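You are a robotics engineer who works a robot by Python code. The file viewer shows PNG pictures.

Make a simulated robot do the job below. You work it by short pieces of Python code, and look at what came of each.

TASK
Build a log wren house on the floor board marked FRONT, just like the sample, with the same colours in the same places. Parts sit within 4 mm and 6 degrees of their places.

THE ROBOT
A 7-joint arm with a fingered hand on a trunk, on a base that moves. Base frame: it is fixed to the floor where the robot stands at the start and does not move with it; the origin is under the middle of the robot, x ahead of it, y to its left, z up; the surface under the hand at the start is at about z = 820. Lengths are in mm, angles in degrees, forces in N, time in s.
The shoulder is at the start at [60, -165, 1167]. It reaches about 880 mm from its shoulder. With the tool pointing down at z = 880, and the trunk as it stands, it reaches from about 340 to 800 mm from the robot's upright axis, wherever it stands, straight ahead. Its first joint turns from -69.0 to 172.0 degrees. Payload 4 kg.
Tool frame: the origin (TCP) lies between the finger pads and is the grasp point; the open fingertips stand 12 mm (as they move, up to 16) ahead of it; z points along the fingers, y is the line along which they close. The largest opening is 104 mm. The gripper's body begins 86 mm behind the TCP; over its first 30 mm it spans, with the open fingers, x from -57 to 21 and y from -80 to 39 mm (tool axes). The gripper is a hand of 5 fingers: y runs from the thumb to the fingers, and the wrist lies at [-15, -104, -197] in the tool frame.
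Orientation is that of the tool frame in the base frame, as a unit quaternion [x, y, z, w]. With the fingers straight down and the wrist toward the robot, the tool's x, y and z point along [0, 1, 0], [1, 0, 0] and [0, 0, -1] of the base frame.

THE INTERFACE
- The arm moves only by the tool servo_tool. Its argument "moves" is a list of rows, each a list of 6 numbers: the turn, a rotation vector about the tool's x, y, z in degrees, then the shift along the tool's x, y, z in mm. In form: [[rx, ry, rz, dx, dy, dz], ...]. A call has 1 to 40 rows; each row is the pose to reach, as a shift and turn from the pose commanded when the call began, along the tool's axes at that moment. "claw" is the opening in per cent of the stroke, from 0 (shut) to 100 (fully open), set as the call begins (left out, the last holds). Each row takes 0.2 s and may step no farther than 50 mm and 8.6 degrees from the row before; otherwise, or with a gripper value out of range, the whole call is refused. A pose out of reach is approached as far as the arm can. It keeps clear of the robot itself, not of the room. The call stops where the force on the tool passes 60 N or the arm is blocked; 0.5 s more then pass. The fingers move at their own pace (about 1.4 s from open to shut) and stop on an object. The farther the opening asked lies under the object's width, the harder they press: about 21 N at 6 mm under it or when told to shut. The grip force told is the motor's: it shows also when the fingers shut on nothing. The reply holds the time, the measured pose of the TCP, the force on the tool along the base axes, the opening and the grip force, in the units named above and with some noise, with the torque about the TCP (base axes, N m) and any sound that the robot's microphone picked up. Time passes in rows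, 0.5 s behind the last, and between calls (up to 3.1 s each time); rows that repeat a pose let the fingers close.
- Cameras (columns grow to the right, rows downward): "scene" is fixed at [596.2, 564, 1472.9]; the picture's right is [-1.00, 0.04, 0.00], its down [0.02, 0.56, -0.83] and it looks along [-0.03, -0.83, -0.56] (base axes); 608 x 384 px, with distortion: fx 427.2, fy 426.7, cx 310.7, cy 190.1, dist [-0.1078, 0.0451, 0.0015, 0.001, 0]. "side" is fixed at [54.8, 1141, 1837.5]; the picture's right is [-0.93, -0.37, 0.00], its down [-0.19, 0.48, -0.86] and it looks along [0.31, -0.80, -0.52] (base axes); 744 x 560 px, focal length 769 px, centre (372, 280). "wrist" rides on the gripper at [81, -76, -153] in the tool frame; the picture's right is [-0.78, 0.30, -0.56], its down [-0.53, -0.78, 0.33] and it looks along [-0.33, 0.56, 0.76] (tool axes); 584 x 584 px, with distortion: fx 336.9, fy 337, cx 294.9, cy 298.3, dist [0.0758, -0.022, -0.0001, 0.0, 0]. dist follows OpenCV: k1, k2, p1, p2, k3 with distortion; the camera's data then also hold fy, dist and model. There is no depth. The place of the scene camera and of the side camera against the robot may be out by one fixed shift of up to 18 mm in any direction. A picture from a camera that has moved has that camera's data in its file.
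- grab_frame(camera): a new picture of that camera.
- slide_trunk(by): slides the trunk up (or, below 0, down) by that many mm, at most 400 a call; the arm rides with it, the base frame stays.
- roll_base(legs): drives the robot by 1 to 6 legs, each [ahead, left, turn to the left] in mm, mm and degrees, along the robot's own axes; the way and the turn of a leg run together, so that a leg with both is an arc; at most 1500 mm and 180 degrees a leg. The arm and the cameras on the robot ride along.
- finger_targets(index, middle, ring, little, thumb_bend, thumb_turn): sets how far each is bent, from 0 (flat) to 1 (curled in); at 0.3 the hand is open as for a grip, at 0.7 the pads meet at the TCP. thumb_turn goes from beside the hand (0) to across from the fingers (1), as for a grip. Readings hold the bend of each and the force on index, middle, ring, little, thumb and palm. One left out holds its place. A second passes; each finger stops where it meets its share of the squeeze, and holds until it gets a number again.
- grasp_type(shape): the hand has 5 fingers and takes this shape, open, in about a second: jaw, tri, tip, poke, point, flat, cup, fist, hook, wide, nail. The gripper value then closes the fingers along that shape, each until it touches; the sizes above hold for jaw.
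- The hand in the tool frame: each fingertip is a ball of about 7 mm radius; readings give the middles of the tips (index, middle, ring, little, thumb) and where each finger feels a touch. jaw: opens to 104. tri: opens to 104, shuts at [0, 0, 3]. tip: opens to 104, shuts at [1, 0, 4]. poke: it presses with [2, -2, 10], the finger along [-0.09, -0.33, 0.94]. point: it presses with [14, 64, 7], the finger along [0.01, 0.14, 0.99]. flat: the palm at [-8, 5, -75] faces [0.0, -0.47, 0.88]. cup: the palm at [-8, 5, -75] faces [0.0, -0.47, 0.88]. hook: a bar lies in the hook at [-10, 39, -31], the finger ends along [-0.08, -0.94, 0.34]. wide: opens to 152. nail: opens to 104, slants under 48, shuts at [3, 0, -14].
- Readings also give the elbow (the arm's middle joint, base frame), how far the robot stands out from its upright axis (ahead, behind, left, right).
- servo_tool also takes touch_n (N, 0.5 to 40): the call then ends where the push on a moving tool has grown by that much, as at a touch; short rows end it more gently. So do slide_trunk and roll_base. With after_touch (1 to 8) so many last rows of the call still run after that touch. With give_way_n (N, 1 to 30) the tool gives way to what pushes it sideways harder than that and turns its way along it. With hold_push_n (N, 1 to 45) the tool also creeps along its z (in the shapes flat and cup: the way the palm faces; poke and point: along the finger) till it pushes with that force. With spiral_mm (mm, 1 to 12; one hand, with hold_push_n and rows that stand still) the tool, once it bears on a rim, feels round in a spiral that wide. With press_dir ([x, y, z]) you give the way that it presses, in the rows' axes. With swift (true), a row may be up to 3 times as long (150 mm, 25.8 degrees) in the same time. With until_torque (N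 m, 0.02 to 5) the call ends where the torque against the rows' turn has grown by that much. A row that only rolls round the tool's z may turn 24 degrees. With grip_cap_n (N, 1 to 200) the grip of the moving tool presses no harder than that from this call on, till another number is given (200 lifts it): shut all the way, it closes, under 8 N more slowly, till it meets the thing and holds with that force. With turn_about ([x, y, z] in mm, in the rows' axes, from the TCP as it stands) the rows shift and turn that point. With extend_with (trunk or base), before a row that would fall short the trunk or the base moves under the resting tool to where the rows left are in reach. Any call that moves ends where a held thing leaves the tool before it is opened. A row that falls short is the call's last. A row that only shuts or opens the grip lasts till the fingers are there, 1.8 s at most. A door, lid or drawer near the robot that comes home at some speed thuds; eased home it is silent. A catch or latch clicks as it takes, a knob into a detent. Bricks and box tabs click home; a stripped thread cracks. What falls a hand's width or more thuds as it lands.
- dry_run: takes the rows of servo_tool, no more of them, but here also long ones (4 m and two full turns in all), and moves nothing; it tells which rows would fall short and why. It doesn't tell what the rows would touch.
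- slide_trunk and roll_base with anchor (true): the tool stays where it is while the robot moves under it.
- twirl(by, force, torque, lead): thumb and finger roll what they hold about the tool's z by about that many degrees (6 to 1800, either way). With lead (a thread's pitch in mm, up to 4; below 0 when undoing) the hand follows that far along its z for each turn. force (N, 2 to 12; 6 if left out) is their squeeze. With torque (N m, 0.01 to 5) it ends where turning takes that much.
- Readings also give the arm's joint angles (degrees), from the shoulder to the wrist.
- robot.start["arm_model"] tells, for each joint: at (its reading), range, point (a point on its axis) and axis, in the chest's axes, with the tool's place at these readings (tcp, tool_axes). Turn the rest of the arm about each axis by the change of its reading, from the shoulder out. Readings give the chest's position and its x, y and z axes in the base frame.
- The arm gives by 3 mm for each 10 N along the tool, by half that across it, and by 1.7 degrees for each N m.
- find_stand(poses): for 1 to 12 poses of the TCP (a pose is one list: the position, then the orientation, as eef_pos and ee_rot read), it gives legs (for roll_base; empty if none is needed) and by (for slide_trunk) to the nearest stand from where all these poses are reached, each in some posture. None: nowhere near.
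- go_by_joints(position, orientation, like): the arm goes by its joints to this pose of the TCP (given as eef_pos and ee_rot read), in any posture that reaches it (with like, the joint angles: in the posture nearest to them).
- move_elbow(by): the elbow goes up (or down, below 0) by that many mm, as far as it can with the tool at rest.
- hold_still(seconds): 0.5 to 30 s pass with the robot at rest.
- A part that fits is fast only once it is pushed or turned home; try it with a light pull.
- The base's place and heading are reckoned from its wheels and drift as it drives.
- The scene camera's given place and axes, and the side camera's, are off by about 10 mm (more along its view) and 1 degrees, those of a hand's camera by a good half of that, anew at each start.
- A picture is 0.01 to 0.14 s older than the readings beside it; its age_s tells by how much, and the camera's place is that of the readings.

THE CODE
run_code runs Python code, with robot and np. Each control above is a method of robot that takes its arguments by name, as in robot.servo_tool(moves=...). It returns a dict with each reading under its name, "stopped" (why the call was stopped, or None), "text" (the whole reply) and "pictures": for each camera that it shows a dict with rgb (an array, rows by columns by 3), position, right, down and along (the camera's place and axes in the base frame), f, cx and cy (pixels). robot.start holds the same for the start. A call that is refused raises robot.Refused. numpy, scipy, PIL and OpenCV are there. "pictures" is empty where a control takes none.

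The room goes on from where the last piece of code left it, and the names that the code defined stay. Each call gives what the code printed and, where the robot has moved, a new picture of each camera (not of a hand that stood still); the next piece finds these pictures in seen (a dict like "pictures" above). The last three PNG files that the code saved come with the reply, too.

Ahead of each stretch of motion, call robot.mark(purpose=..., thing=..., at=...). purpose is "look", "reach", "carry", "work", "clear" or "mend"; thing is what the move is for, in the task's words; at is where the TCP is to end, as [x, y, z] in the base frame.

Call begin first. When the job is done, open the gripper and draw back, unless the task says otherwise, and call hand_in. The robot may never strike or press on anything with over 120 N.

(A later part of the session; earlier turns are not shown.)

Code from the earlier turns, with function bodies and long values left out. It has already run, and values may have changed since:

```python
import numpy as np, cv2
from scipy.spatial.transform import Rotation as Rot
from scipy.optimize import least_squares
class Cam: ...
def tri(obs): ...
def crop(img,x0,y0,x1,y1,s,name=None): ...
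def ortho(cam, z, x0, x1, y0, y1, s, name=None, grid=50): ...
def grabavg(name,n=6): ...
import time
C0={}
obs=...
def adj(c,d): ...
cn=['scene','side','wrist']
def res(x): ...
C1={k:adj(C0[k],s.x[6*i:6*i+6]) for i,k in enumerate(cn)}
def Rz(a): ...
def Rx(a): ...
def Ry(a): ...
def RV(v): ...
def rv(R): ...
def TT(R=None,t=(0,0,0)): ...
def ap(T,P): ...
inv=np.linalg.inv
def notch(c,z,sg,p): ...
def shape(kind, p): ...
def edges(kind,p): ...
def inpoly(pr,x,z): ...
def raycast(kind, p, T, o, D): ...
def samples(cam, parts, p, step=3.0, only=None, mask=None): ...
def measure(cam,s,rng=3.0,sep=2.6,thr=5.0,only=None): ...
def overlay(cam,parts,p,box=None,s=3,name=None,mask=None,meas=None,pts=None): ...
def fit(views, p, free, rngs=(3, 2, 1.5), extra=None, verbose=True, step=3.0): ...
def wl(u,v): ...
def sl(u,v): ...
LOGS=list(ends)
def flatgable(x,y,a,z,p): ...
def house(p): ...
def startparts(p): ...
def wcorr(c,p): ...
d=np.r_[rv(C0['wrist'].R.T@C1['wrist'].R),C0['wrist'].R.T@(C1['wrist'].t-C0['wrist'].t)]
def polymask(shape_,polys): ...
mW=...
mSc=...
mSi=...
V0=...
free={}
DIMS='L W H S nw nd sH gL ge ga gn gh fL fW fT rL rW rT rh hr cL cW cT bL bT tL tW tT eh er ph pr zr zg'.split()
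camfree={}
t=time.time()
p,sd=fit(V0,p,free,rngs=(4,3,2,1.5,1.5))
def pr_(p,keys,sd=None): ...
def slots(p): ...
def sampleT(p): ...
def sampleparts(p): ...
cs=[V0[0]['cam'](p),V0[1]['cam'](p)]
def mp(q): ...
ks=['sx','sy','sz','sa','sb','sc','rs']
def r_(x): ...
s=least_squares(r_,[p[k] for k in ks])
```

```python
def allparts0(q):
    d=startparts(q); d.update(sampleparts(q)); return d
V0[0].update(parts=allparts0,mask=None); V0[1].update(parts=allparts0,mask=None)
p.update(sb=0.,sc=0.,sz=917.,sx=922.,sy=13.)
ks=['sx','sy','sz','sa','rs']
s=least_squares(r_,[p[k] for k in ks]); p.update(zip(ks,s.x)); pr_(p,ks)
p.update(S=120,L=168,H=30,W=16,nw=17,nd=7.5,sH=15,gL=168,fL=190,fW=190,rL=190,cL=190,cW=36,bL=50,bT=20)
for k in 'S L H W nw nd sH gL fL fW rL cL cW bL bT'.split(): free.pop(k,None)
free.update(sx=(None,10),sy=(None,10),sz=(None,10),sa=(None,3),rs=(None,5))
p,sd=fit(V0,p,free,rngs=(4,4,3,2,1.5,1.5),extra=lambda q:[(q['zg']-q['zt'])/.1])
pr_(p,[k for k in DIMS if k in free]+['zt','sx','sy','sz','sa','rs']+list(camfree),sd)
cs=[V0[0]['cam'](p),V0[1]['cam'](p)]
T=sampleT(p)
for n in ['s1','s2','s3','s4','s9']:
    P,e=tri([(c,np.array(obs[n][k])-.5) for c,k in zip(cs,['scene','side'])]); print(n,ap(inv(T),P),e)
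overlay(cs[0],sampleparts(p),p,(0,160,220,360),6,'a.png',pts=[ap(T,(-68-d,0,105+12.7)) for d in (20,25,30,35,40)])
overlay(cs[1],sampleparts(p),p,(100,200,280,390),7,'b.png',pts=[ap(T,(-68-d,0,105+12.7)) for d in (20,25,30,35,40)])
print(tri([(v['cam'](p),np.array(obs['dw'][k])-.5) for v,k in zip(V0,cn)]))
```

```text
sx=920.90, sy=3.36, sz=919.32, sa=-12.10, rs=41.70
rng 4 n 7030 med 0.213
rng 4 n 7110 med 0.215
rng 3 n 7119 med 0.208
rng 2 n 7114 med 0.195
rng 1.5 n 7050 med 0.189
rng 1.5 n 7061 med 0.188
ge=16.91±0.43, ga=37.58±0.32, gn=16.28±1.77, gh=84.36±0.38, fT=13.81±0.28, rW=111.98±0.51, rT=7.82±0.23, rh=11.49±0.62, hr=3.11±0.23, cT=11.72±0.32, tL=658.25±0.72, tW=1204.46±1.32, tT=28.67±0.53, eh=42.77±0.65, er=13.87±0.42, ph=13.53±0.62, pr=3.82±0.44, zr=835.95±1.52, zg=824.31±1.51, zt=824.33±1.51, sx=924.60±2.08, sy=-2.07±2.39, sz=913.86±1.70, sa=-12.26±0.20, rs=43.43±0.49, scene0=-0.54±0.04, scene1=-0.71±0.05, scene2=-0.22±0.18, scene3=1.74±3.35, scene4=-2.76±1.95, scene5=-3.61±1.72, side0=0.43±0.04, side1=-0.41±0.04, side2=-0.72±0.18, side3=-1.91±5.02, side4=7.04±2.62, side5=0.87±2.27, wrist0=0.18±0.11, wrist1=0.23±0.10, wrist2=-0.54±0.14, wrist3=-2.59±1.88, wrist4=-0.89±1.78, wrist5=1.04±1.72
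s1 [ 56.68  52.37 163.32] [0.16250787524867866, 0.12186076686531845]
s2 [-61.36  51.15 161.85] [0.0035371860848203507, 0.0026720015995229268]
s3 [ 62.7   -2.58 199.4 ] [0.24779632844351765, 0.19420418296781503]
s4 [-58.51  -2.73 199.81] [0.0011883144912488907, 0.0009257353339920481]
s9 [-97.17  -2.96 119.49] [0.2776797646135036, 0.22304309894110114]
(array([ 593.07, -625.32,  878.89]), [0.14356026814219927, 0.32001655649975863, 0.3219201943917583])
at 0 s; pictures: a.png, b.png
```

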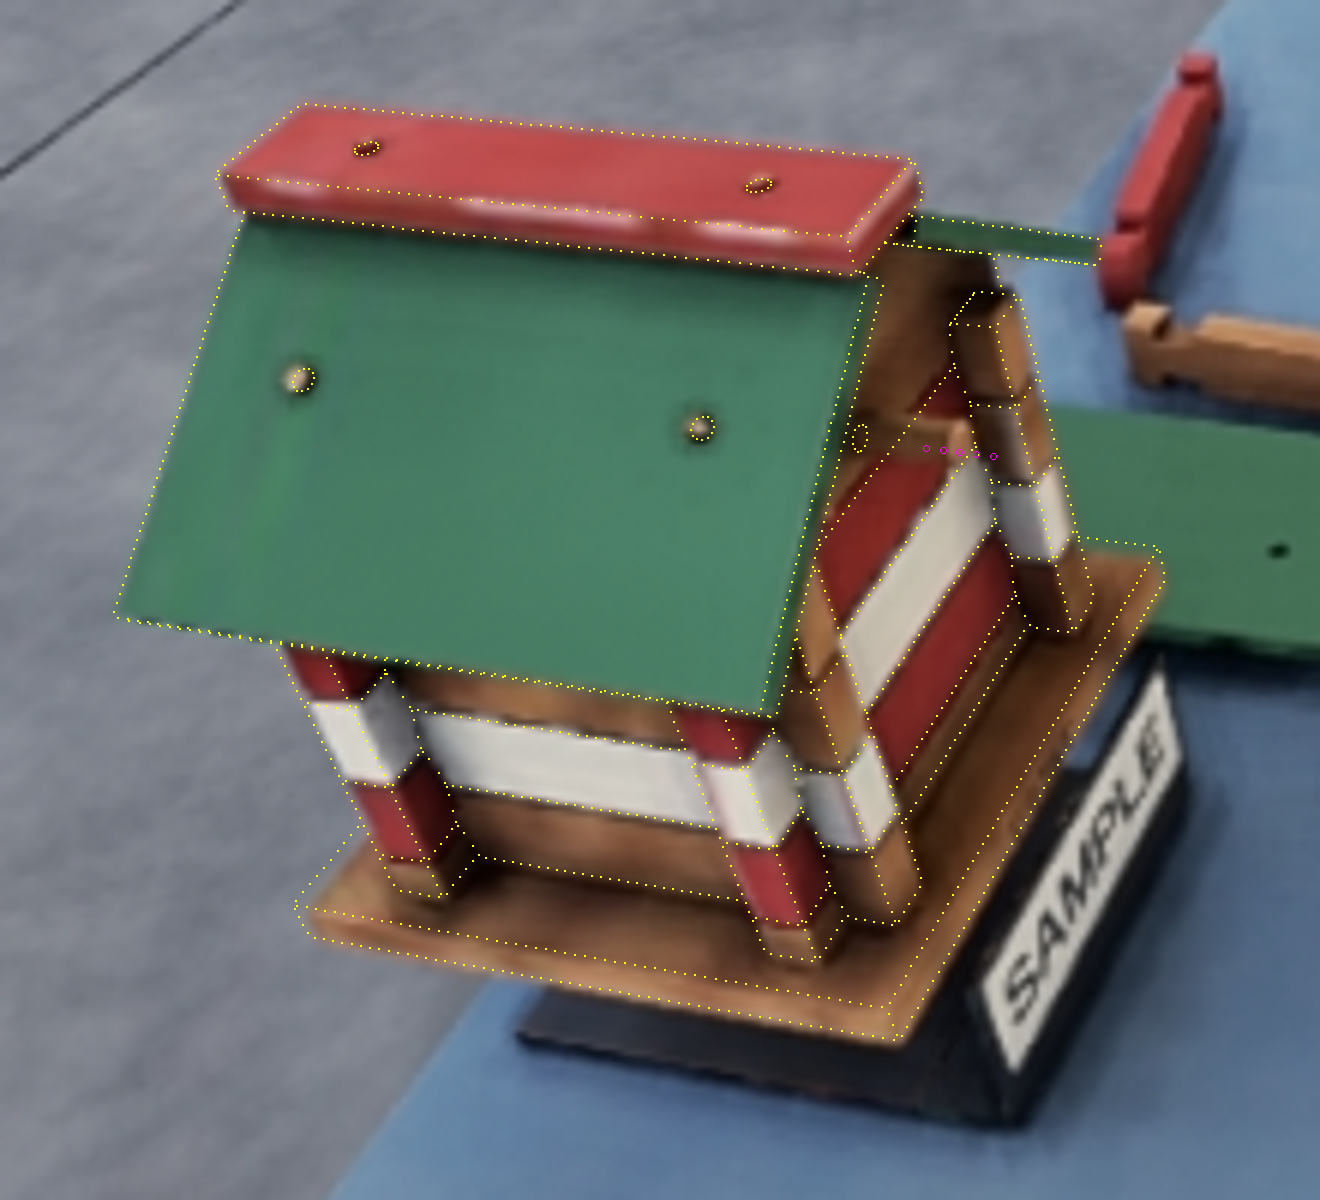

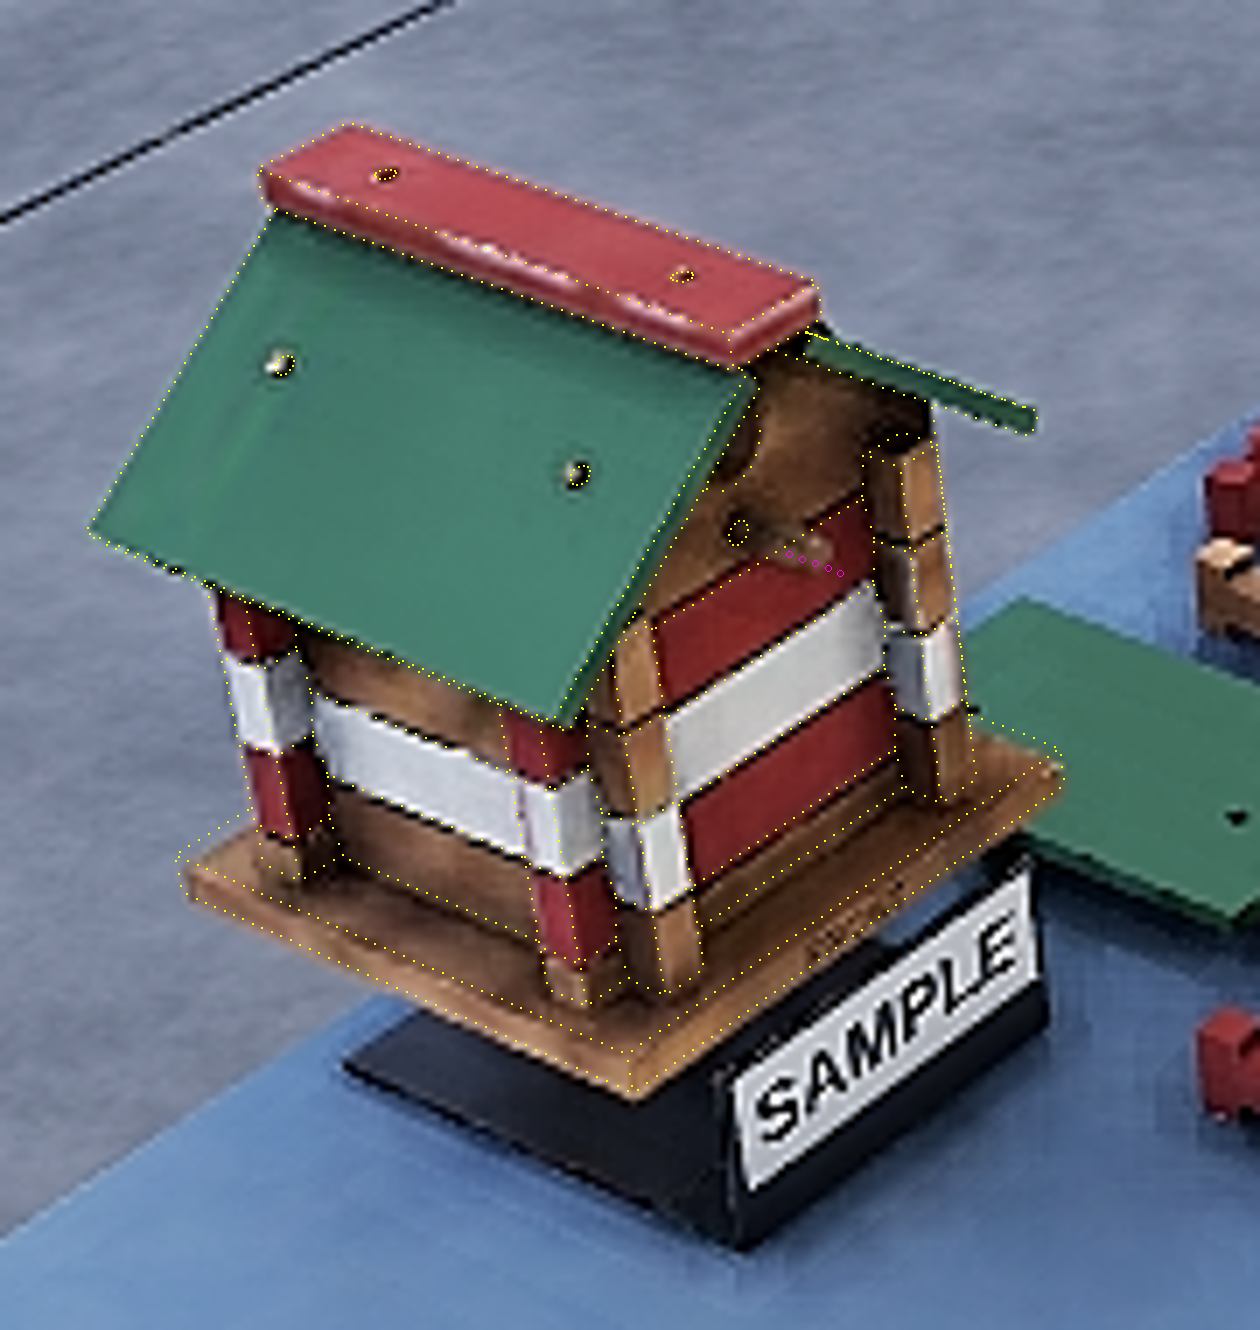

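```python
p['P']=30.7
def slots(p):
    d={}; S=p['S']/2; H=p['H']; P=p['P']; z0=p.get('z0',15.3)
    for i in range(4):
        d[f'L{i}']=('log',TT(None,(0,S,z0+i*P))); d[f'Rt{i}']=('log',TT(None,(0,-S,z0+i*P)))
    for i in range(3):
        d[f'F{i}']=('log',TT(Rz(90),(-S,0,z0+(i+.5)*P))); d[f'K{i}']=('log',TT(Rz(90),(S,0,z0+(i+.5)*P)))
    gz=z0+3.5*P-H/2
    d['GF']=('gableF',TT(Rz(90),(-S,0,gz))); d['GB']=('gable',TT(Rz(90),(S,0,gz)))
    a=p['ga']; zs=gz+p['ge']+(p['gL']/2-p['rs'])*np.tan(np.radians(a))
    d['RR']=('roof',TT(Rx(a),(0,-p['rs'],zs))@TT(None,(0,-p['rh'],0)))
    d['RL']=('roof',TT(Rz(180))@d['RR'][1])
    d['CAP']=('cap',TT(None,(0,0,gz+p['gh'])))
    d['floor']=('floor',TT()); d['sillF']=('sill',TT(Rz(90),(-S,0,0))); d['sillB']=('sill',TT(Rz(90),(S,0,0)))
    return d
p.update(ge=13.5,gh=80.3,fT=12,ga=38,sz=p['sz']-1.5,sx=p['sx']-1)
free['P']=(30.5,1)
p,sd=fit(V0,p,free,rngs=(4,4,3,3,2,1.5,1.5),extra=lambda q:[(q['zg']-q['zt'])/.1],verbose=False)
pr_(p,[k for k in DIMS if k in free]+['P','zt','sx','sy','sz','sa','rs']+list(camfree),sd)
cs=[V0[0]['cam'](p),V0[1]['cam'](p)]
T=sampleT(p)
for n in ['s1','s2','s3','s4','s9']:
    P,e=tri([(c,np.array(obs[n][k])-.5) for c,k in zip(cs,['scene','side'])]); print(n,ap(inv(T),P),e)
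GFs=T@slots(p)['GF'][1]
overlay(cs[0],sampleparts(p),p,(0,160,220,360),6,'a.png',pts=[ap(GFs,(0,8+d,p['ph'])) for d in (20,25,30,35,40)])
overlay(cs[1],sampleparts(p),p,(100,200,280,390),7,'b.png',pts=[ap(GFs,(0,8+d,p['ph'])) for d in (20,25,30,35,40)])
lib3=r'''
AM=robot.start['arm_model']; Q0=np.array(AM['at']); QR=np.array(AM['range'])
AP=np.array(AM['point']); AA=np.array(AM['axis']); AA/=np.linalg.norm(AA,axis=1)[:,None]
def orth(R):
    U,_,Vt=np.linalg.svd(R); return U@Vt
TOOL0=TT(orth(np.array(AM['tool_axes']).T),AM['tcp'])
def rod(a,th):
    K=np.array([[0,-a[2],a[1]],[a[2],0,-a[0]],[-a[1],a[0],0]]); return np.eye(3)+np.sin(th)*K+(1-np.cos(th))*K@K
def fk(q,full=False):
    R=np.eye(3); t=np.zeros(3); pts=[]; axs=[]
    for i in range(7):
        pts.append(R@AP[i]+t); axs.append(R@AA[i])
        Ri=rod(AA[i],np.radians(q[i]-Q0[i])); t=t+R@(AP[i]-Ri@AP[i]); R=R@Ri
    T=TT(R,t)@TOOL0
    return (T,np.array(pts),np.array(axs)) if full else T
def ik(Tg,q,iters=60,center=0.0):
    q=np.array(q,float); mid=QR.mean(1); half=(QR[:,1]-QR[:,0])/2
    for it in range(iters):
        T,pts,axs=fk(q,True)
        e=np.r_[Tg[:3,3]-T[:3,3],200*Rot.from_matrix(Tg[:3,:3]@T[:3,:3].T).as_rotvec()]
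        J=np.r_[np.cross(axs,T[:3,3]-pts).T,200*axs.T]
        if np.linalg.norm(e)<.05 and (center==0 or it>25): break
        W=np.ones(7)
        for k in range(2):
            Jw=J*W; Jp=Jw.T@inv(Jw@Jw.T+25*np.eye(6)); dq=W*(Jp@e)
            if center and it<iters-8:
                u=(q-mid)/half; dq+=W*((np.eye(7)-Jp@Jw)@(-center*u**5))
            bad=((q>=QR[:,1]-.01)&(dq>0))|((q<=QR[:,0]+.01)&(dq<0))
            if not bad.any(): break
            W[bad]=0
        dq=np.degrees(dq); m=abs(dq).max()
        if m>15: dq*=15/m
        q=np.clip(q+dq,QR[:,0],QR[:,1])
    T=fk(q); err=np.linalg.norm(np.r_[Tg[:3,3]-T[:3,3],200*Rot.from_matrix(Tg[:3,:3]@T[:3,:3].T).as_rotvec()])
    return q,err
def margin(q): return np.minimum(q-QR[:,0],QR[:,1]-q)
RD=np.array([[0,1,0],[1,0,0],[0,0,-1.]])
def down(a): return Rz(a)@RD     # tool y points along heading a
'''
open('lib3.py','w').write(lib3); exec(lib3)
print(fk(Q0),fk(Q0,True)[1]); print(fk(np.zeros(7),True))
```

```text
ge=13.87±0.43, ga=38.00±0.26, gn=16.15±1.67, gh=80.66±0.47, fT=13.78±0.25, rW=112.06±0.55, rT=7.63±0.23, rh=10.56±0.58, hr=3.20±0.23, cT=11.92±0.31, tL=658.91±0.71, tW=1206.04±1.32, tT=28.79±0.53, eh=42.00±0.63, er=13.97±0.43, ph=13.09±0.63, pr=3.85±0.45, zr=835.62±1.52, zg=823.75±1.51, P=32.36±0.16, zt=823.81±1.51, sx=927.63±2.07, sy=-6.30±2.38, sz=906.27±1.74, sa=-12.24±0.20, rs=45.43±0.45, scene0=-0.48±0.04, scene1=-0.60±0.05, scene2=-0.27±0.18, scene3=3.70±3.35, scene4=-2.44±1.95, scene5=-1.82±1.72, side0=0.45±0.04, side1=-0.37±0.04, side2=-0.71±0.18, side3=-2.52±5.01, side4=8.16±2.60, side5=3.00±2.25, wrist0=0.20±0.11, wrist1=0.20±0.10, wrist2=-0.54±0.14, wrist3=-2.14±1.88, wrist4=-0.01±1.78, wrist5=1.09±1.72
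s1 [ 59.85  50.88 166.3 ] [0.14564076029537346, 0.10982929074068255]
s2 [-60.99  51.31 166.38] [0.010880264188645352, 0.008252119559677569]
s3 [ 64.9   -3.71 203.4 ] [0.32932299304630785, 0.2592770720139104]
s4 [-58.52  -2.54 204.92] [0.0875891270524496, 0.06846844832628958]
s9 [-98.1   -2.07 124.68] [0.2546644542517786, 0.2051177543516378]
[[   0.      1.      0.    352.3 ]
 [   1.     -0.     -0.01 -565.6 ]
 [  -0.01    0.     -1.    -47.5 ]
 [   0.      0.      0.      1.  ]] [[  59.6  -89.7    0.3]
 [  59.6 -159.7    0.7]
 [  23.2 -253.6   16.8]
 [ -43.3 -478.9   60.2]
 [  45.7 -523.6   91.2]
 [ 247.8 -578.9  149.8]
 [ 280.9 -579.3  105.9]]
(array([[  -0.  ,    0.8 ,   -0.6 ,   24.71],
       [   1.  ,   -0.  ,   -0.  , -148.72],
       [  -0.  ,   -0.6 ,   -0.8 , -879.75],
       [   0.  ,    0.  ,    0.  ,    1.  ]]), array([[  59.6 ,  -89.7 ,    0.3 ],
       [  59.68, -159.7 ,    0.65],
       [  59.6 , -160.19, -101.34],
       [  79.76, -161.29, -339.37],
       [  59.85, -161.72, -441.76],
       [  59.92, -162.7 , -659.32],
       [  59.94, -162.97, -714.3 ]]), array([[ 0., -1.,  0.],
       [-1., -0., -0.],
       [ 0., -0., -1.],
       [ 0., -1.,  0.],
       [ 0., -0., -1.],
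       [ 0., -1.,  0.],
       [ 0., -0., -1.]]))
at 0 s; pictures: a.png, b.png
```

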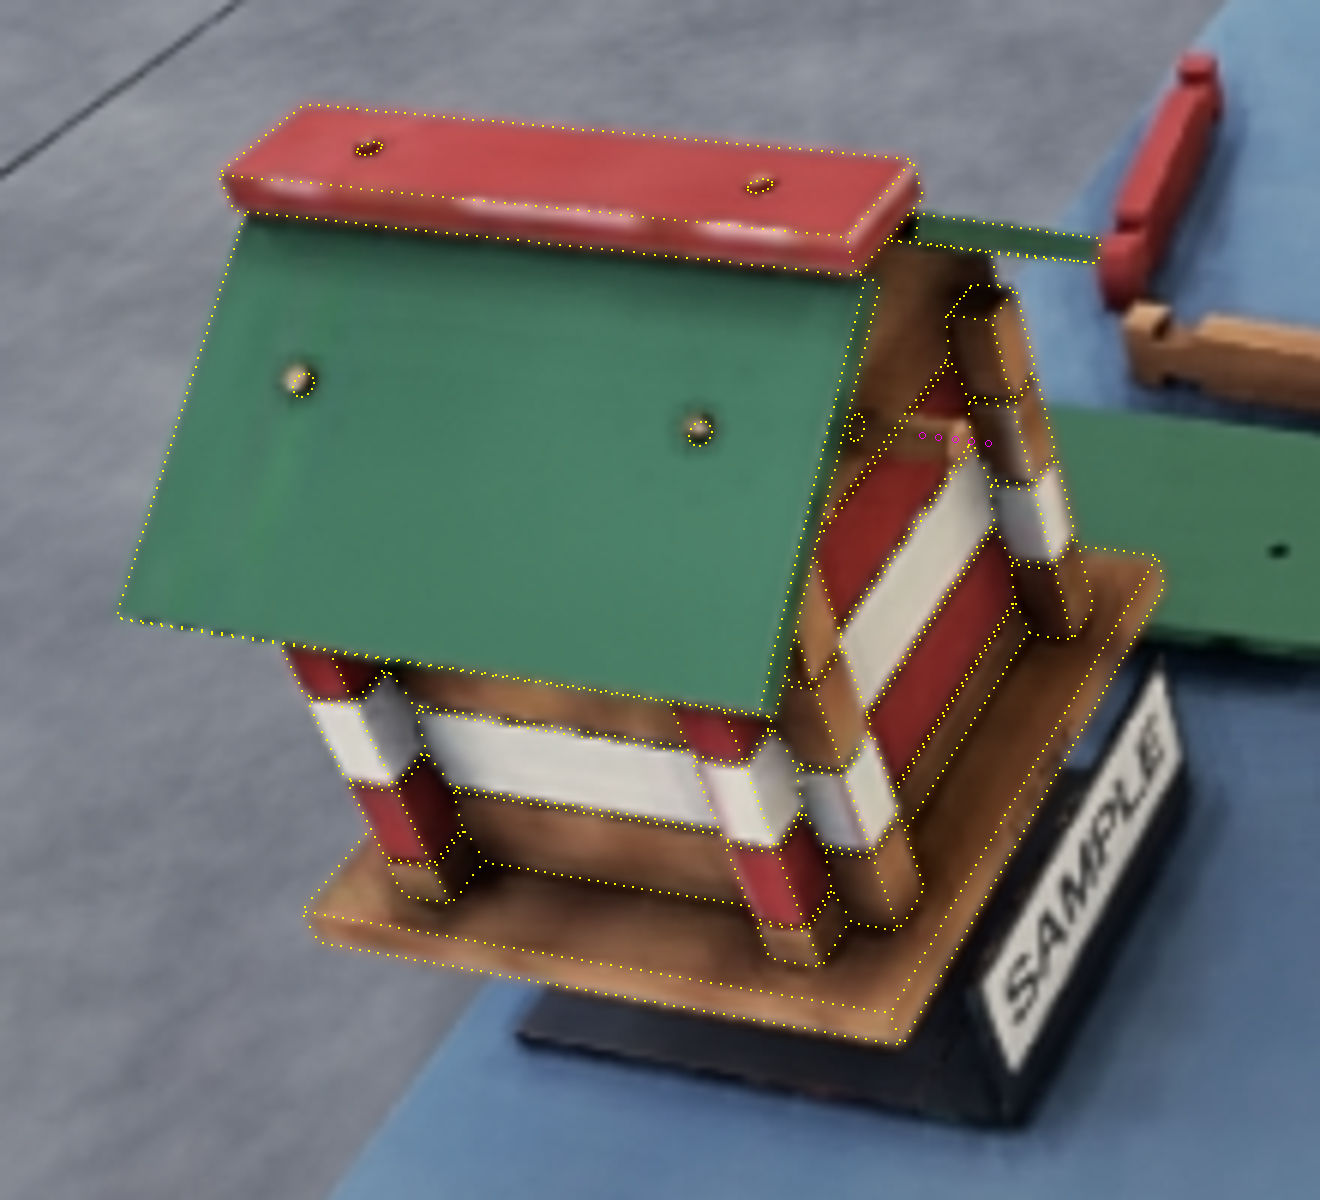

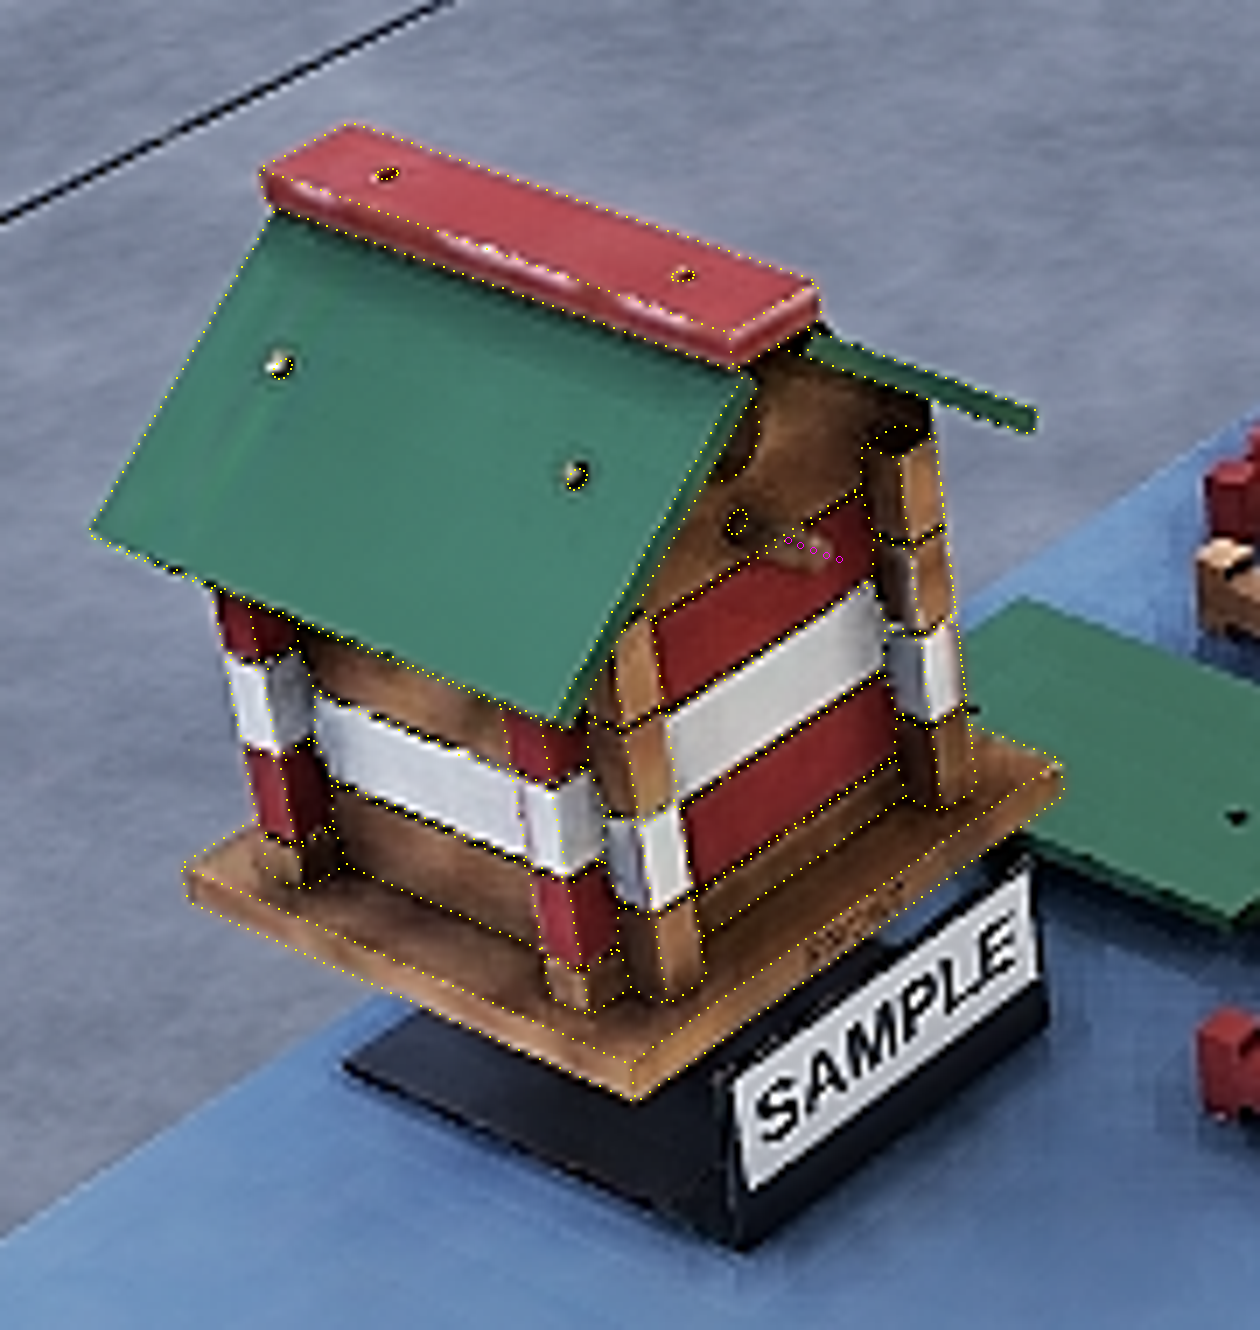

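```python
p.update(P=32,z0=16,nd=7,fT=12)
def chestT(bx=0,by=0,bh=0,dz=0): return TT(Rz(bh),(bx,by,dz))@TT(Rx(0.26),(0,-5.1,1167.9))
rng_=np.random.default_rng(0)
def bestik(T,Ch,seeds=None,n=4):
    Tg=inv(Ch)@T; best=None
    for q0 in (seeds or [Q0])+[Q0+rng_.normal(0,30,7) for i in range(n)]:
        q,e=ik(Tg,np.clip(q0,QR[:,0],QR[:,1]),center=.3)
        sc=(e>1)*(1000+e)-min(margin(q).min(),25)
        if best is None or sc<best[0]: best=(sc,q,e)
        if sc<=-15: break
    return best[1],best[2]
zt=p['zt']; Hs=house(p); SL=slots(p)
tests=[]
for n in LOGS:
    a=p[n+'a']+90
    for h in (a,a-180): tests.append((n,h,TT(down(h),(p[n+'x'],p[n+'y'],zt+20))))
for n in ['L0','Rt0','L3','Rt3','F0','K0','F2','K2']:
    T=Hs@SL[n][1]; a=p['ha']+(90 if n[0] in 'LR' else 0)
    for h in (a,a-180): tests.append((n,h,TT(down(h),T[:3,3]+[0,0,5])))
for n,h,T in tests:
    q,e=bestik(T,chestT()); _,pts,_=fk(q,True)
    print(n,round(h),q.round(0),round(e,1),'m',margin(q).min().round(0),'elbow',ap(chestT(),pts[3]).round(0))
```

```text
Rfar -3 [ 73.  19. -63.   6.  77. -40. -19.] 135.2 m 4.0 elbow [ 375. -261. 1082.]
Rfar -183 [-66. 147.  12.  58. 164. -43. 166.] 272.2 m 0.0 elbow [ 330. -346. 1267.]
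Bfar 74 [ 75.  21. -50.  17.  88. -81. -87.] 98.5 m 15.0 elbow [ 374. -273. 1094.]
Bfar -106 [ 79.  -1. -20.   2. -16. -91. 108.] 90.3 m 0.0 elbow [ 397. -155. 1124.]
Wfar 77 [  78.   43.  -89.   17.  135.  -87. -107.] 118.2 m 15.0 elbow [ 317. -382. 1116.]
Wfar -103 [ 73.  26. -49.  17.  14. -85.  92.] 41.8 m 15.0 elbow [ 363. -299. 1092.]
Bmid 81 [  80.   49. -104.   19.  150.  -86. -117.] 132.8 m 14.0 elbow [ 293. -408. 1121.]
Bmid -99 [ 77.  34. -84.  17.  48. -76.  90.] 33.5 m 15.0 elbow [ 347. -336. 1103.]
W3 -13 [ 50.  78. -62.  57.  99. -40. -16.] 0.0 m 55.0 elbow [ 135. -493. 1117.]
W3 -193 [  80.   42.  -94.    5.   83. -109.  152.] 75.6 m 3.0 elbow [ 320. -379. 1120.]
B3 -12 [ 49.  99. -78.  92.  89. -25.  10.] 0.0 m 48.0 elbow [  37. -504. 1193.]
B3 -192 [  62.   66.  -67.   57.   81. -115. -172.] 35.2 m 0.0 elbow [ 202. -467. 1101.]
W2 -12 [ 60. 106. -92.  91. 107. -22. -12.] 0.0 m 41.0 elbow [  -4. -498. 1203.]
W2 -192 [  78.   70.  -99.   49.   94. -108.  170.] 0.0 m 2.0 elbow [ 189. -478. 1137.]
R2 -12 [ 48. 111. -86. 114.  59. -19.  42.] 0.0 m 30.0 elbow [ -16. -490. 1237.]
R2 -192 [  70.   78.  -88.   79.   98. -108. -167.] 0.0 m 5.0 elbow [ 143. -494. 1138.]
B2 -11 [  71.  120. -105.  102.  106.  -21.  -19.] 0.0 m 27.0 elbow [ -85. -470. 1213.]
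B2 -191 [-43. 117. -14.  76. 129. -80. 169.] 0.0 m 3.0 elbow [ 176. -470. 1263.]
W1 -14 [ 40. 108. -81. 138.  21. -40.  86.] 0.0 m 6.0 elbow [   8. -495. 1234.]
W1 -194 [  69.   77.  -87.  103.  105. -102. -140.] 0.0 m 13.0 elbow [ 148. -492. 1134.]
B0 -13 [  43.   51.  -74.  143.   18. -102.   92.] 0.0 m 1.0 elbow [ 219. -418. 1004.]
B0 -193 [  73.   45.  -91.  105.  111.  -92. -107.] 0.0 m 23.0 elbow [ 305. -390. 1095.]
B1 -12 [  55.   39.  -80.  130.   24. -100.   93.] 0.0 m 14.0 elbow [ 289. -364. 1014.]
B1 -192 [  76.   30.  -91.   87.  113.  -95. -111.] 0.0 m 20.0 elbow [ 354. -319. 1093.]
R0 78 [ 60.  30. -73.  99.  74. -59. -16.] 0.0 m 45.0 elbow [ 328. -316. 1022.]
R0 -102 [ 101.  -14. -133.   69.  116.  -91.  172.] 0.0 m 0.0 elbow [ 381.  -66. 1219.]
R1 82 [ 67.  18. -62.  49.  92. -71. -62.] 0.0 m 41.0 elbow [ 366. -253. 1048.]
R1 -98 [  78.  -19.  -85.    7.   49. -101.  124.] 0.6 m 4.0 elbow [ 369.  -38. 1103.]
L0 78 [ 56.  67. -64.  92. 110. -65. -65.] 0.0 m 50.0 elbow [ 189. -470. 1090.]
L0 -102 [  91.   45. -111.   99.   73. -104.  158.] 0.0 m 11.0 elbow [ 315. -390. 1165.]
Rt0 78 [ 54.  75. -63.  81. 120. -72. -83.] 0.0 m 43.0 elbow [ 150. -488. 1112.]
Rt0 -102 [  75.   63.  -90.  102.   57. -107.  140.] 0.0 m 8.0 elbow [ 226. -458. 1122.]
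L3 78 [ 64.  69. -60.  95. 112. -75. -57.] 0.0 m 40.0 elbow [ 191. -475. 1116.]
L3 -102 [ 108.   45. -118.  103.   85. -107.  155.] 0.0 m 8.0 elbow [ 305. -391. 1239.]
Rt3 78 [ 63.  77. -60.  84. 119. -82. -74.] 0.0 m 33.0 elbow [ 145. -493. 1135.]
Rt3 -102 [-45. 134.  23. 105.  90. -84. 144.] 0.0 m 13.0 elbow [ 244. -405. 1324.]
F0 -12 [ 48.  88. -69. 131.  39. -59.  71.] 0.0 m 13.0 elbow [  87. -504. 1153.]
F0 -192 [  85.   59. -100.   88.  112. -104. -139.] 0.0 m 11.0 elbow [ 250. -447. 1148.]
K0 -12 [ 51.  72. -61. 108.  48. -61.  54.] 0.0 m 36.0 elbow [ 160. -483. 1100.]
K0 -192 [  84.   39.  -98.   47.  107. -113. -159.] 0.0 m 2.0 elbow [ 335. -362. 1135.]
F2 -12 [ 58.  91. -65. 134.  52. -65.  64.] 0.0 m 10.0 elbow [  76. -505. 1167.]
F2 -192 [  95.   60. -102.   90.  117. -110. -136.] 0.0 m 5.0 elbow [ 245. -451. 1179.]
K2 -12 [ 56.  73. -55. 110.  54. -69.  49.] 0.0 m 34.0 elbow [ 161. -485. 1112.]
K2 -192 [  94.   40. -108.   50.  116. -115. -157.] 0.0 m 0.0 elbow [ 333. -368. 1183.]
at 0 s; pictures: none, as the robot has not moved
```

```python
crop(C0['side'].img,470,40,744,560,2.6,'a.png')
crop(C0['scene'].img,330,0,608,384,3.4,'b.png')
cS=V0[1]['cam'](p); cC=V0[0]['cam'](p)
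def hity(c,uv,y):
    d=c.ray(np.array(uv,float)); return c.t+d*(y-c.t[1])/d[1]
for y in (100,140,180):
    print(y,[hity(cS,uv,y).round(0) for uv in [(590,272),(697,295),(680,402),(579,382),(594,360),(660,375)]],[hity(cC,uv,y).round(0) for uv in [(570,185),(580,165),(608,250)]])
Tt=startparts(p)['table'][1]
print([ap(Tt,(a*p['tL']/2,b*p['tW']/2,0)).round(0) for a in(-1,1) for b in(-1,1)])
print(cS.hit(np.array([505.,492]),0),cS.hit(np.array([545.,432]),0))
```

```text
100 [array([ 105.,  100., 1243.]), array([ -49.,  100., 1235.]), array([ -63.,  100., 1038.]), array([  94.,  100., 1034.]), array([  77.,  100., 1084.]), array([ -25.,  100., 1081.])] [array([ 227.,  100., 1159.]), array([ 224.,  100., 1191.]), array([ 120.,  100., 1034.])]
140 [array([ 103.,  140., 1266.]), array([ -45.,  140., 1258.]), array([ -58.,  140., 1068.]), array([  93.,  140., 1065.]), array([  76.,  140., 1113.]), array([ -22.,  140., 1110.])] [array([ 260.,  140., 1186.]), array([ 256.,  140., 1215.]), array([ 161.,  140., 1072.])]
180 [array([ 101.,  180., 1289.]), array([ -41.,  180., 1281.]), array([ -54.,  180., 1099.]), array([  91.,  180., 1096.]), array([  75.,  180., 1142.]), array([ -19.,  180., 1139.])] [array([ 292.,  180., 1213.]), array([ 289.,  180., 1240.]), array([ 203.,  180., 1110.])]
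[array([ 200., -679.,  824.]), array([457., 500., 824.]), array([ 844., -819.,  824.]), array([1101.,  359.,  824.])]
[ 289.36 -609.11   -0.  ] [ 219.58 -928.26   -0.  ]
at 0 s; pictures: a.png, b.png
```

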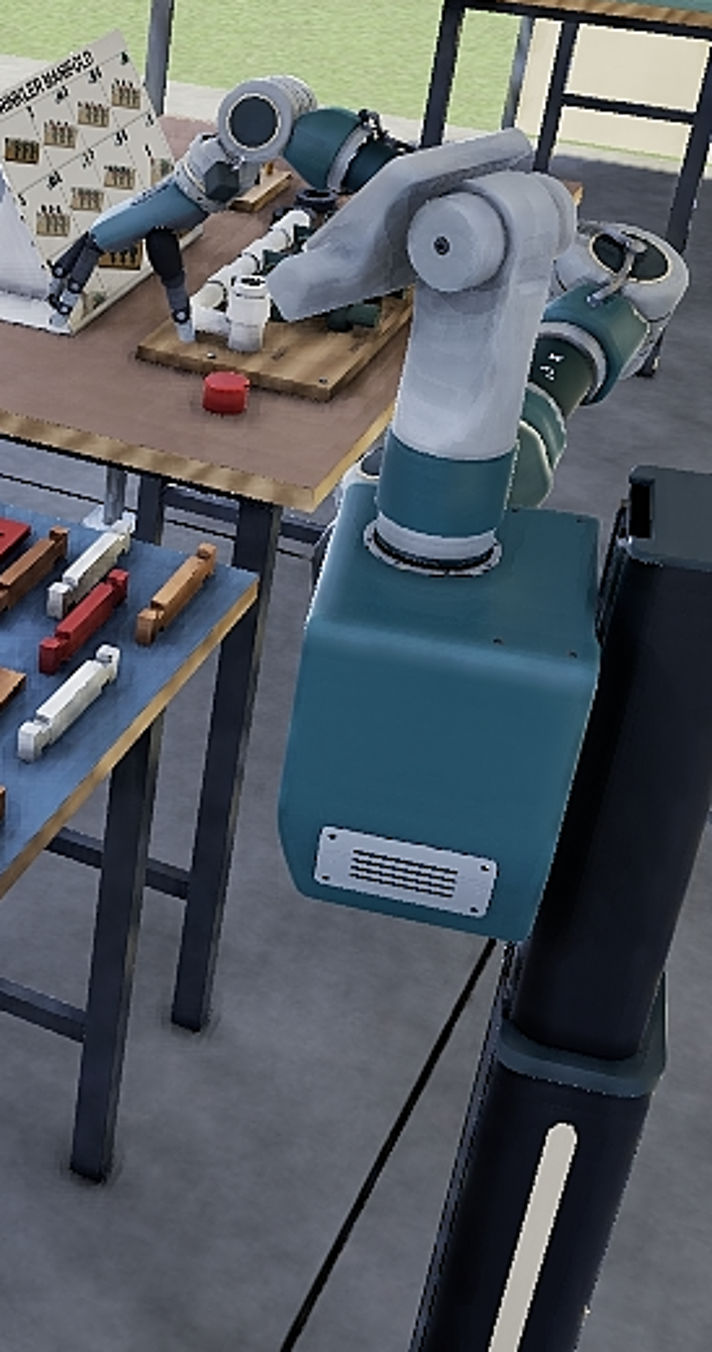

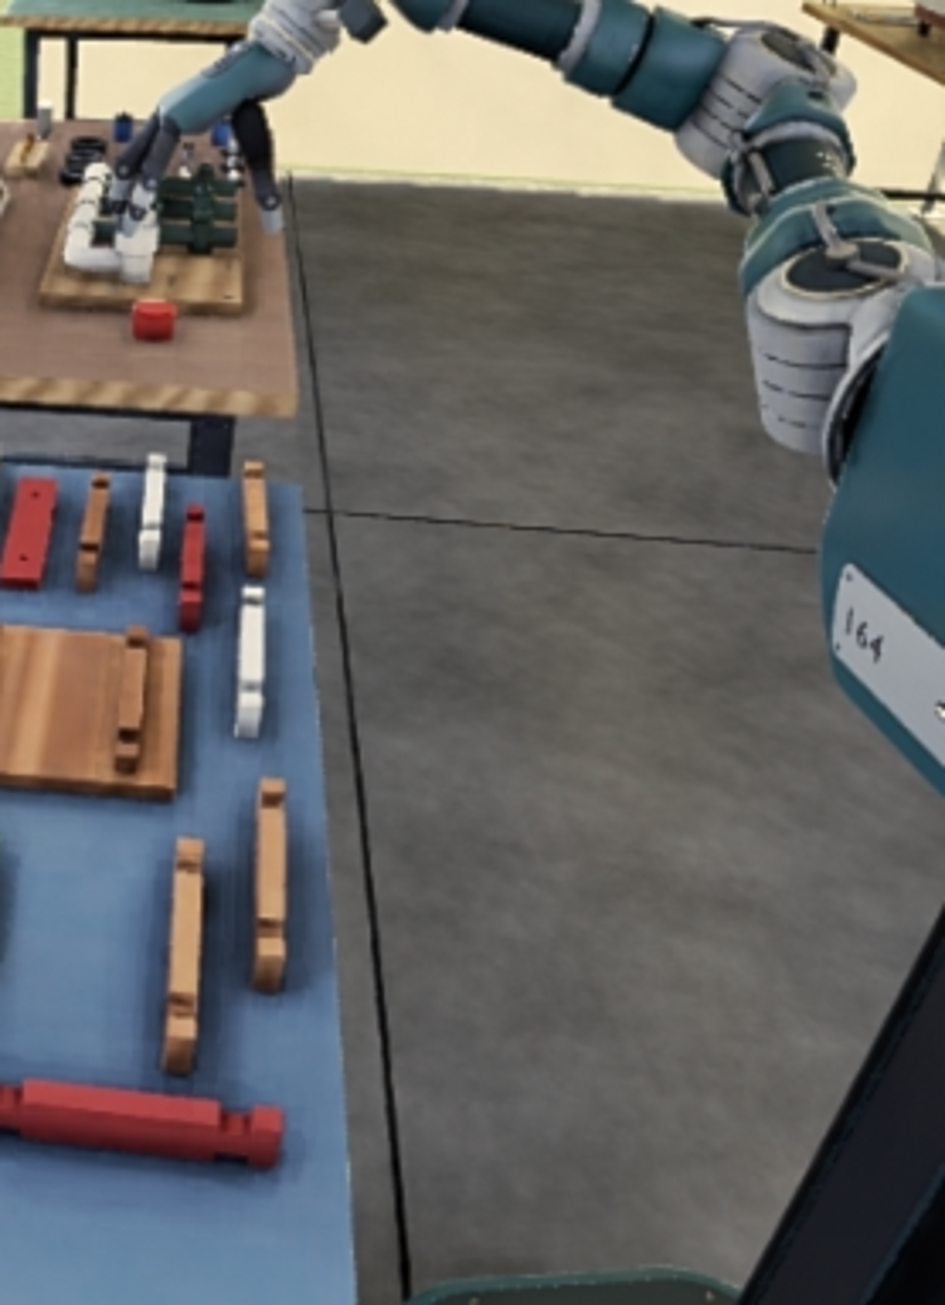

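```python
lib4=r'''
Tz0,Pz0,_=fk(np.zeros(7),True)
R00=Rx(.26); SH=Pz0[1]; WR=inv(Tz0)[:3,:3]@Pz0[5]+inv(Tz0)[:3,3]
Rt0=R00.T@Tz0[:3,:3]
_q4=np.linspace(2,144,400); _U=np.array([20,0,-340.]); _F=np.array([-20,0,-320.])
_w=np.array([_U+Ry(-a)@_F for a in _q4]); _d=np.linalg.norm(_w,axis=1); _i0=_d.argmax()
PSI=np.radians(np.arange(0,360,6.))
def aik(T,Ch):
    Tc=inv(Ch)@T; w=R00.T@(ap(Tc,WR)-SH); Rh=R00.T@Tc[:3,:3]@Rt0.T; d=np.linalg.norm(w)
    if d>_d[_i0] or d<_d[-1]: return np.zeros((0,7)),np.zeros((0,3)),d
    q4=np.interp(-d,-_d[_i0:],_q4[_i0:]); w0=_U+Ry(-q4)@_F; u=w/d
    R0=Rot.align_vectors([u],[w0/np.linalg.norm(w0)])[0]
    Rs=Rot.from_rotvec(PSI[:,None]*u)*R0
    e=-np.degrees(Rs.as_euler('YXZ')); el=ap(Ch,SH+Rs.apply(_U)@R00.T)
    Rw=(Rs*Rot.from_matrix(Ry(-q4))).inv()*Rot.from_matrix(Rh); f=-np.degrees(Rw.as_euler('ZYZ'))
    e2=np.c_[e[:,0]+180,180-e[:,1],e[:,2]+180]; f2=np.c_[f[:,0]+180,-f[:,1],f[:,2]+180]
    Q=np.concatenate([np.c_[a,np.full(len(a),q4),b] for a in(e,e2) for b in(f,f2)]); Q=(Q+180)%360-180
    return Q,np.tile(el,(4,1)),d
def score(T,Ch,neg=True):
    Q,el,d=aik(T,Ch)
    if len(Q)==0: return -min(abs(d-660),abs(d-240))-5,None
    m=np.minimum(Q-QR[:,0],QR[:,1]-Q); m[:,3]=np.minimum(m[:,3],Q[:,3]-12); m=m.min(1)
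    elc=ap(inv(Ch),el); ok=(el[:,2]>960)&(Q[:,2]<20)&(Q[:,0]>0)
    if neg: ok&=Q[:,5]<0
    m=np.where(ok,m,-99); i=m.argmax(); return m[i],Q[i]
'''
open('lib4.py','w').write(lib4); exec(lib4)
import warnings; warnings.filterwarnings('ignore')
print(score(chestT()@fk(Q0),chestT()),WR)
Hs=house(p); SL=slots(p); SP=startparts(p)
def logpick(n,h): return TT(down(h),(p[n+'x'],p[n+'y'],zt+20))
def slotpose(n,h): return TT(down(p['ha']+h),(Hs@SL[n][1])[:3,3]+[0,0,5])
def near(a,h): return h+((a-h+90)%180-90)
L={}
for n in ['Rfar','Bfar','Wfar','Bmid','R1','B3','B1','B2','W3']:
    L[n]=[logpick(n,p[n+'a']+90),logpick(n,p[n+'a']-90)]
L['L3']=[slotpose('L3',90),slotpose('L3',-90)]; L['Rt3']=[slotpose('Rt3',90),slotpose('Rt3',-90)]; L['F2']=[slotpose('F2',0)]; L['K2']=[slotpose('K2',0)]
def nub(G,th,sg):  # gable frame: x along base, y = top face, z = apex. th = lean of the hand from the face normal toward the apex
    z=-np.array([0,np.cos(np.radians(th)),np.sin(np.radians(th))]); y=np.array([sg,0,0.]); return G@TT(np.c_[np.cross(y,z),y,z],(0,0,78))
def standup(G): return G@TT(None,(0,-8,0))@TT(Rx(90*np.sign((G[:3,:3]@Rx(90))[2,2])))@TT(None,(0,8,0))
GF,GB=SP['gF'][1],SP['gB'][1]
print(GF[:3,0],GB[:3,0],standup(GF))
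L['gFpick']=[nub(GF,45,1)]; L['gFup']=[nub(standup(GF),45,1)]
L['gFre']=[TT(down(62),standup(GF)[:3,3]+[0,0,55])]; L['gFpl']=[TT(down(p['ha']),(Hs@SL['GF'][1])[:3,3]+[0,0,55])]
L['gFdirect']=[nub(Hs@SL['GF'][1],55,1)]
L['gBpick']=[nub(GB,15,-1)]; L['gBdirect']=[nub(Hs@SL['GB'][1],15,-1)]; L['gBup']=[nub(standup(GB),15,-1)]
L['perch']=[TT(down(h),(593,-625,870)) for h in(-12,20)]; L['perchin']=[TT(down(h),(715,-392,870)) for h in(-12,20)]
def roofg(T,sg,dx=0): return T@TT(down(90*sg),(dx,0,7))
for sg in(1,-1):
    L[f'ro1{sg}']=[roofg(SP['ro1'][1],sg)]; L[f'RR{sg}']=[roofg(Hs@SL['RR'][1],sg)]; L[f'RL{sg}']=[roofg(Hs@SL['RL'][1],sg)]
L['ro21']=[roofg(SP['ro2'][1],1,-30)]
L['cap']=[TT(down(-11),(475,-587,835))]; L['CAP']=[TT(down(78),(Hs@SL['CAP'][1])[:3,3]+[0,0,10])]
print(list(L))
for stand in [(150,-50,0),(150,-100,0),(180,0,0),(130,-150,0),(200,50,-12),(200,-50,-12),(180,-150,-12),(120,-200,15),(200,100,-25)]:
    out={}
    for k,Ts in L.items():
        out[k]=[int(max(score(T,chestT(*stand,dz))[0] for T in Ts)) for dz in(-80,0,150)]
    print(stand,' '.join(f'{k}{v}' for k,v in out.items() if v[1]<12))
```

```text
(np.float64(37.30196669216673), array([ 83.16, 108.65, -59.6 ,  93.12, 102.35, -77.7 , -13.66])) [ -14.96 -104.45 -197.21]
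[-0.88  0.47  0.  ] [ 0.98 -0.21  0.  ] [[  -0.88   -0.47    0.    704.75]
 [   0.47   -0.88    0.   -413.01]
 [   0.      0.      1.    823.75]
 [   0.      0.      0.      1.  ]]
['Rfar', 'Bfar', 'Wfar', 'Bmid', 'R1', 'B3', 'B1', 'B2', 'W3', 'L3', 'Rt3', 'F2', 'K2', 'gFpick', 'gFup', 'gFre', 'gFpl', 'gFdirect', 'gBpick', 'gBdirect', 'gBup', 'perch', 'perchin', 'ro11', 'RR1', 'RL1', 'ro1-1', 'RR-1', 'RL-1', 'ro21', 'cap', 'CAP']
(150, -50, 0) F2[-98, -101, -14] K2[2, 2, 13] gFpick[-55, -73, -129] gFup[-1, 1, -37] gFpl[-65, -101, -63] gFdirect[-18, -44, -12] gBpick[-169, -179, -217] gBdirect[-77, -48, -4] gBup[-74, -94, -153] RL1[0, 0, 2] ro1-1[4, 0, 6]
(150, -100, 0) B2[3, 9, 5] L3[11, 10, 19] F2[-120, -124, -27] K2[-5, -6, 10] gFpick[-54, -72, -128] gFup[6, 3, -12] gFpl[-82, -124, -80] gFdirect[-54, -85, -47] gBpick[-136, -147, -186] gBdirect[-62, -36, 0] gBup[-59, -79, -139] RL1[0, 1, 3] ro1-1[4, 1, 4] RR-1[12, 7, 11]
(180, 0, 0) F2[-80, -84, -6] K2[2, 2, 13] gFpick[-30, -49, -107] gFup[-1, 0, -42] gFpl[-51, -84, -48] gFdirect[2, -10, 3] gBpick[-183, -193, -230] gBdirect[-106, -73, 0] gBup[-66, -86, -146] RL1[-4, 0, 1] ro1-1[1, -1, 5] RL-1[13, 8, 11]
(130, -150, 0) L3[13, 11, 20] F2[-105, -109, -19] K2[1, 1, 12] gFpick[-76, -94, -149] gFup[11, 9, -7] gFpl[-71, -109, -69] gFdirect[-69, -104, -62] gBpick[-121, -132, -172] gBdirect[-20, 0, 0] gBup[-65, -86, -145] RR1[14, 10, -6] RL1[4, -2, 2] ro1-1[6, 3, 7] RR-1[11, 7, 10]
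(200, 50, -12) W3[52, 6, 40] F2[-38, -41, 5] K2[10, 9, 20] gFpick[-51, -70, -126] gFup[-29, -38, -78] gFpl[-14, -41, -12] gFdirect[10, 6, 11] gBpick[-224, -233, -269] gBdirect[-79, -51, 8] gBup[-97, -117, -174] RR1[3, 0, 18] RL1[0, -2, 0] ro1-1[6, 2, 8]
(200, -50, -12) L3[12, 11, 19] F2[-113, -117, -23] K2[-5, -6, 10] gFpick[-40, -59, -116] gFup[1, 0, -21] gFpl[-78, -117, -75] gFdirect[-31, -58, -24] gBpick[-153, -163, -202] gBdirect[-89, -59, 0] gBup[-58, -79, -138] RR1[8, 5, 5] RL1[5, 1, 4] ro1-1[5, 2, 4] RR-1[14, 10, 13] RL-1[14, 10, 13]
(180, -150, -12) L3[10, 8, 17] F2[-117, -121, -26] K2[-6, -9, 10] gFpick[-63, -81, -136] gFup[14, 11, 1] gFpl[-81, -122, -78] gFdirect[-82, -121, -74] gBpick[-105, -115, -156] gBdirect[-27, -5, 6] gBup[-50, -71, -131] RR1[3, 2, 12] RL1[0, 0, 1] ro1-1[2, 0, 5] RR-1[8, 4, 7] CAP[16, 10, 11]
(120, -200, 15) L3[6, 10, 14] Rt3[8, 7, 16] F2[-126, -130, -31] K2[-21, -24, 8] gFpick[-49, -68, -124] gFpl[-87, -131, -85] gFdirect[-99, -144, -90] gBpick[-80, -91, -133] gBdirect[-25, -6, -6] gBup[-31, -52, -114] RL1[-1, 0, 3] ro1-1[1, 0, 4] RR-1[5, 0, 3] CAP[12, 6, 7]
(200, 100, -25) Rfar[-37, -47, -89] F2[4, 4, -11] gFpick[-100, -117, -170] gFup[-91, -99, -136] gFre[13, 3, -41] gFpl[8, 4, 8] gBpick[-287, -295, -329] gBdirect[-22, 0, 16] gBup[-154, -173, -226] RR1[6, 9, 10] RL1[4, -1, 10] ro1-1[13, 10, 15] ro21[3, -15, -59]
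at 0 s; pictures: none, as the robot has not moved
```

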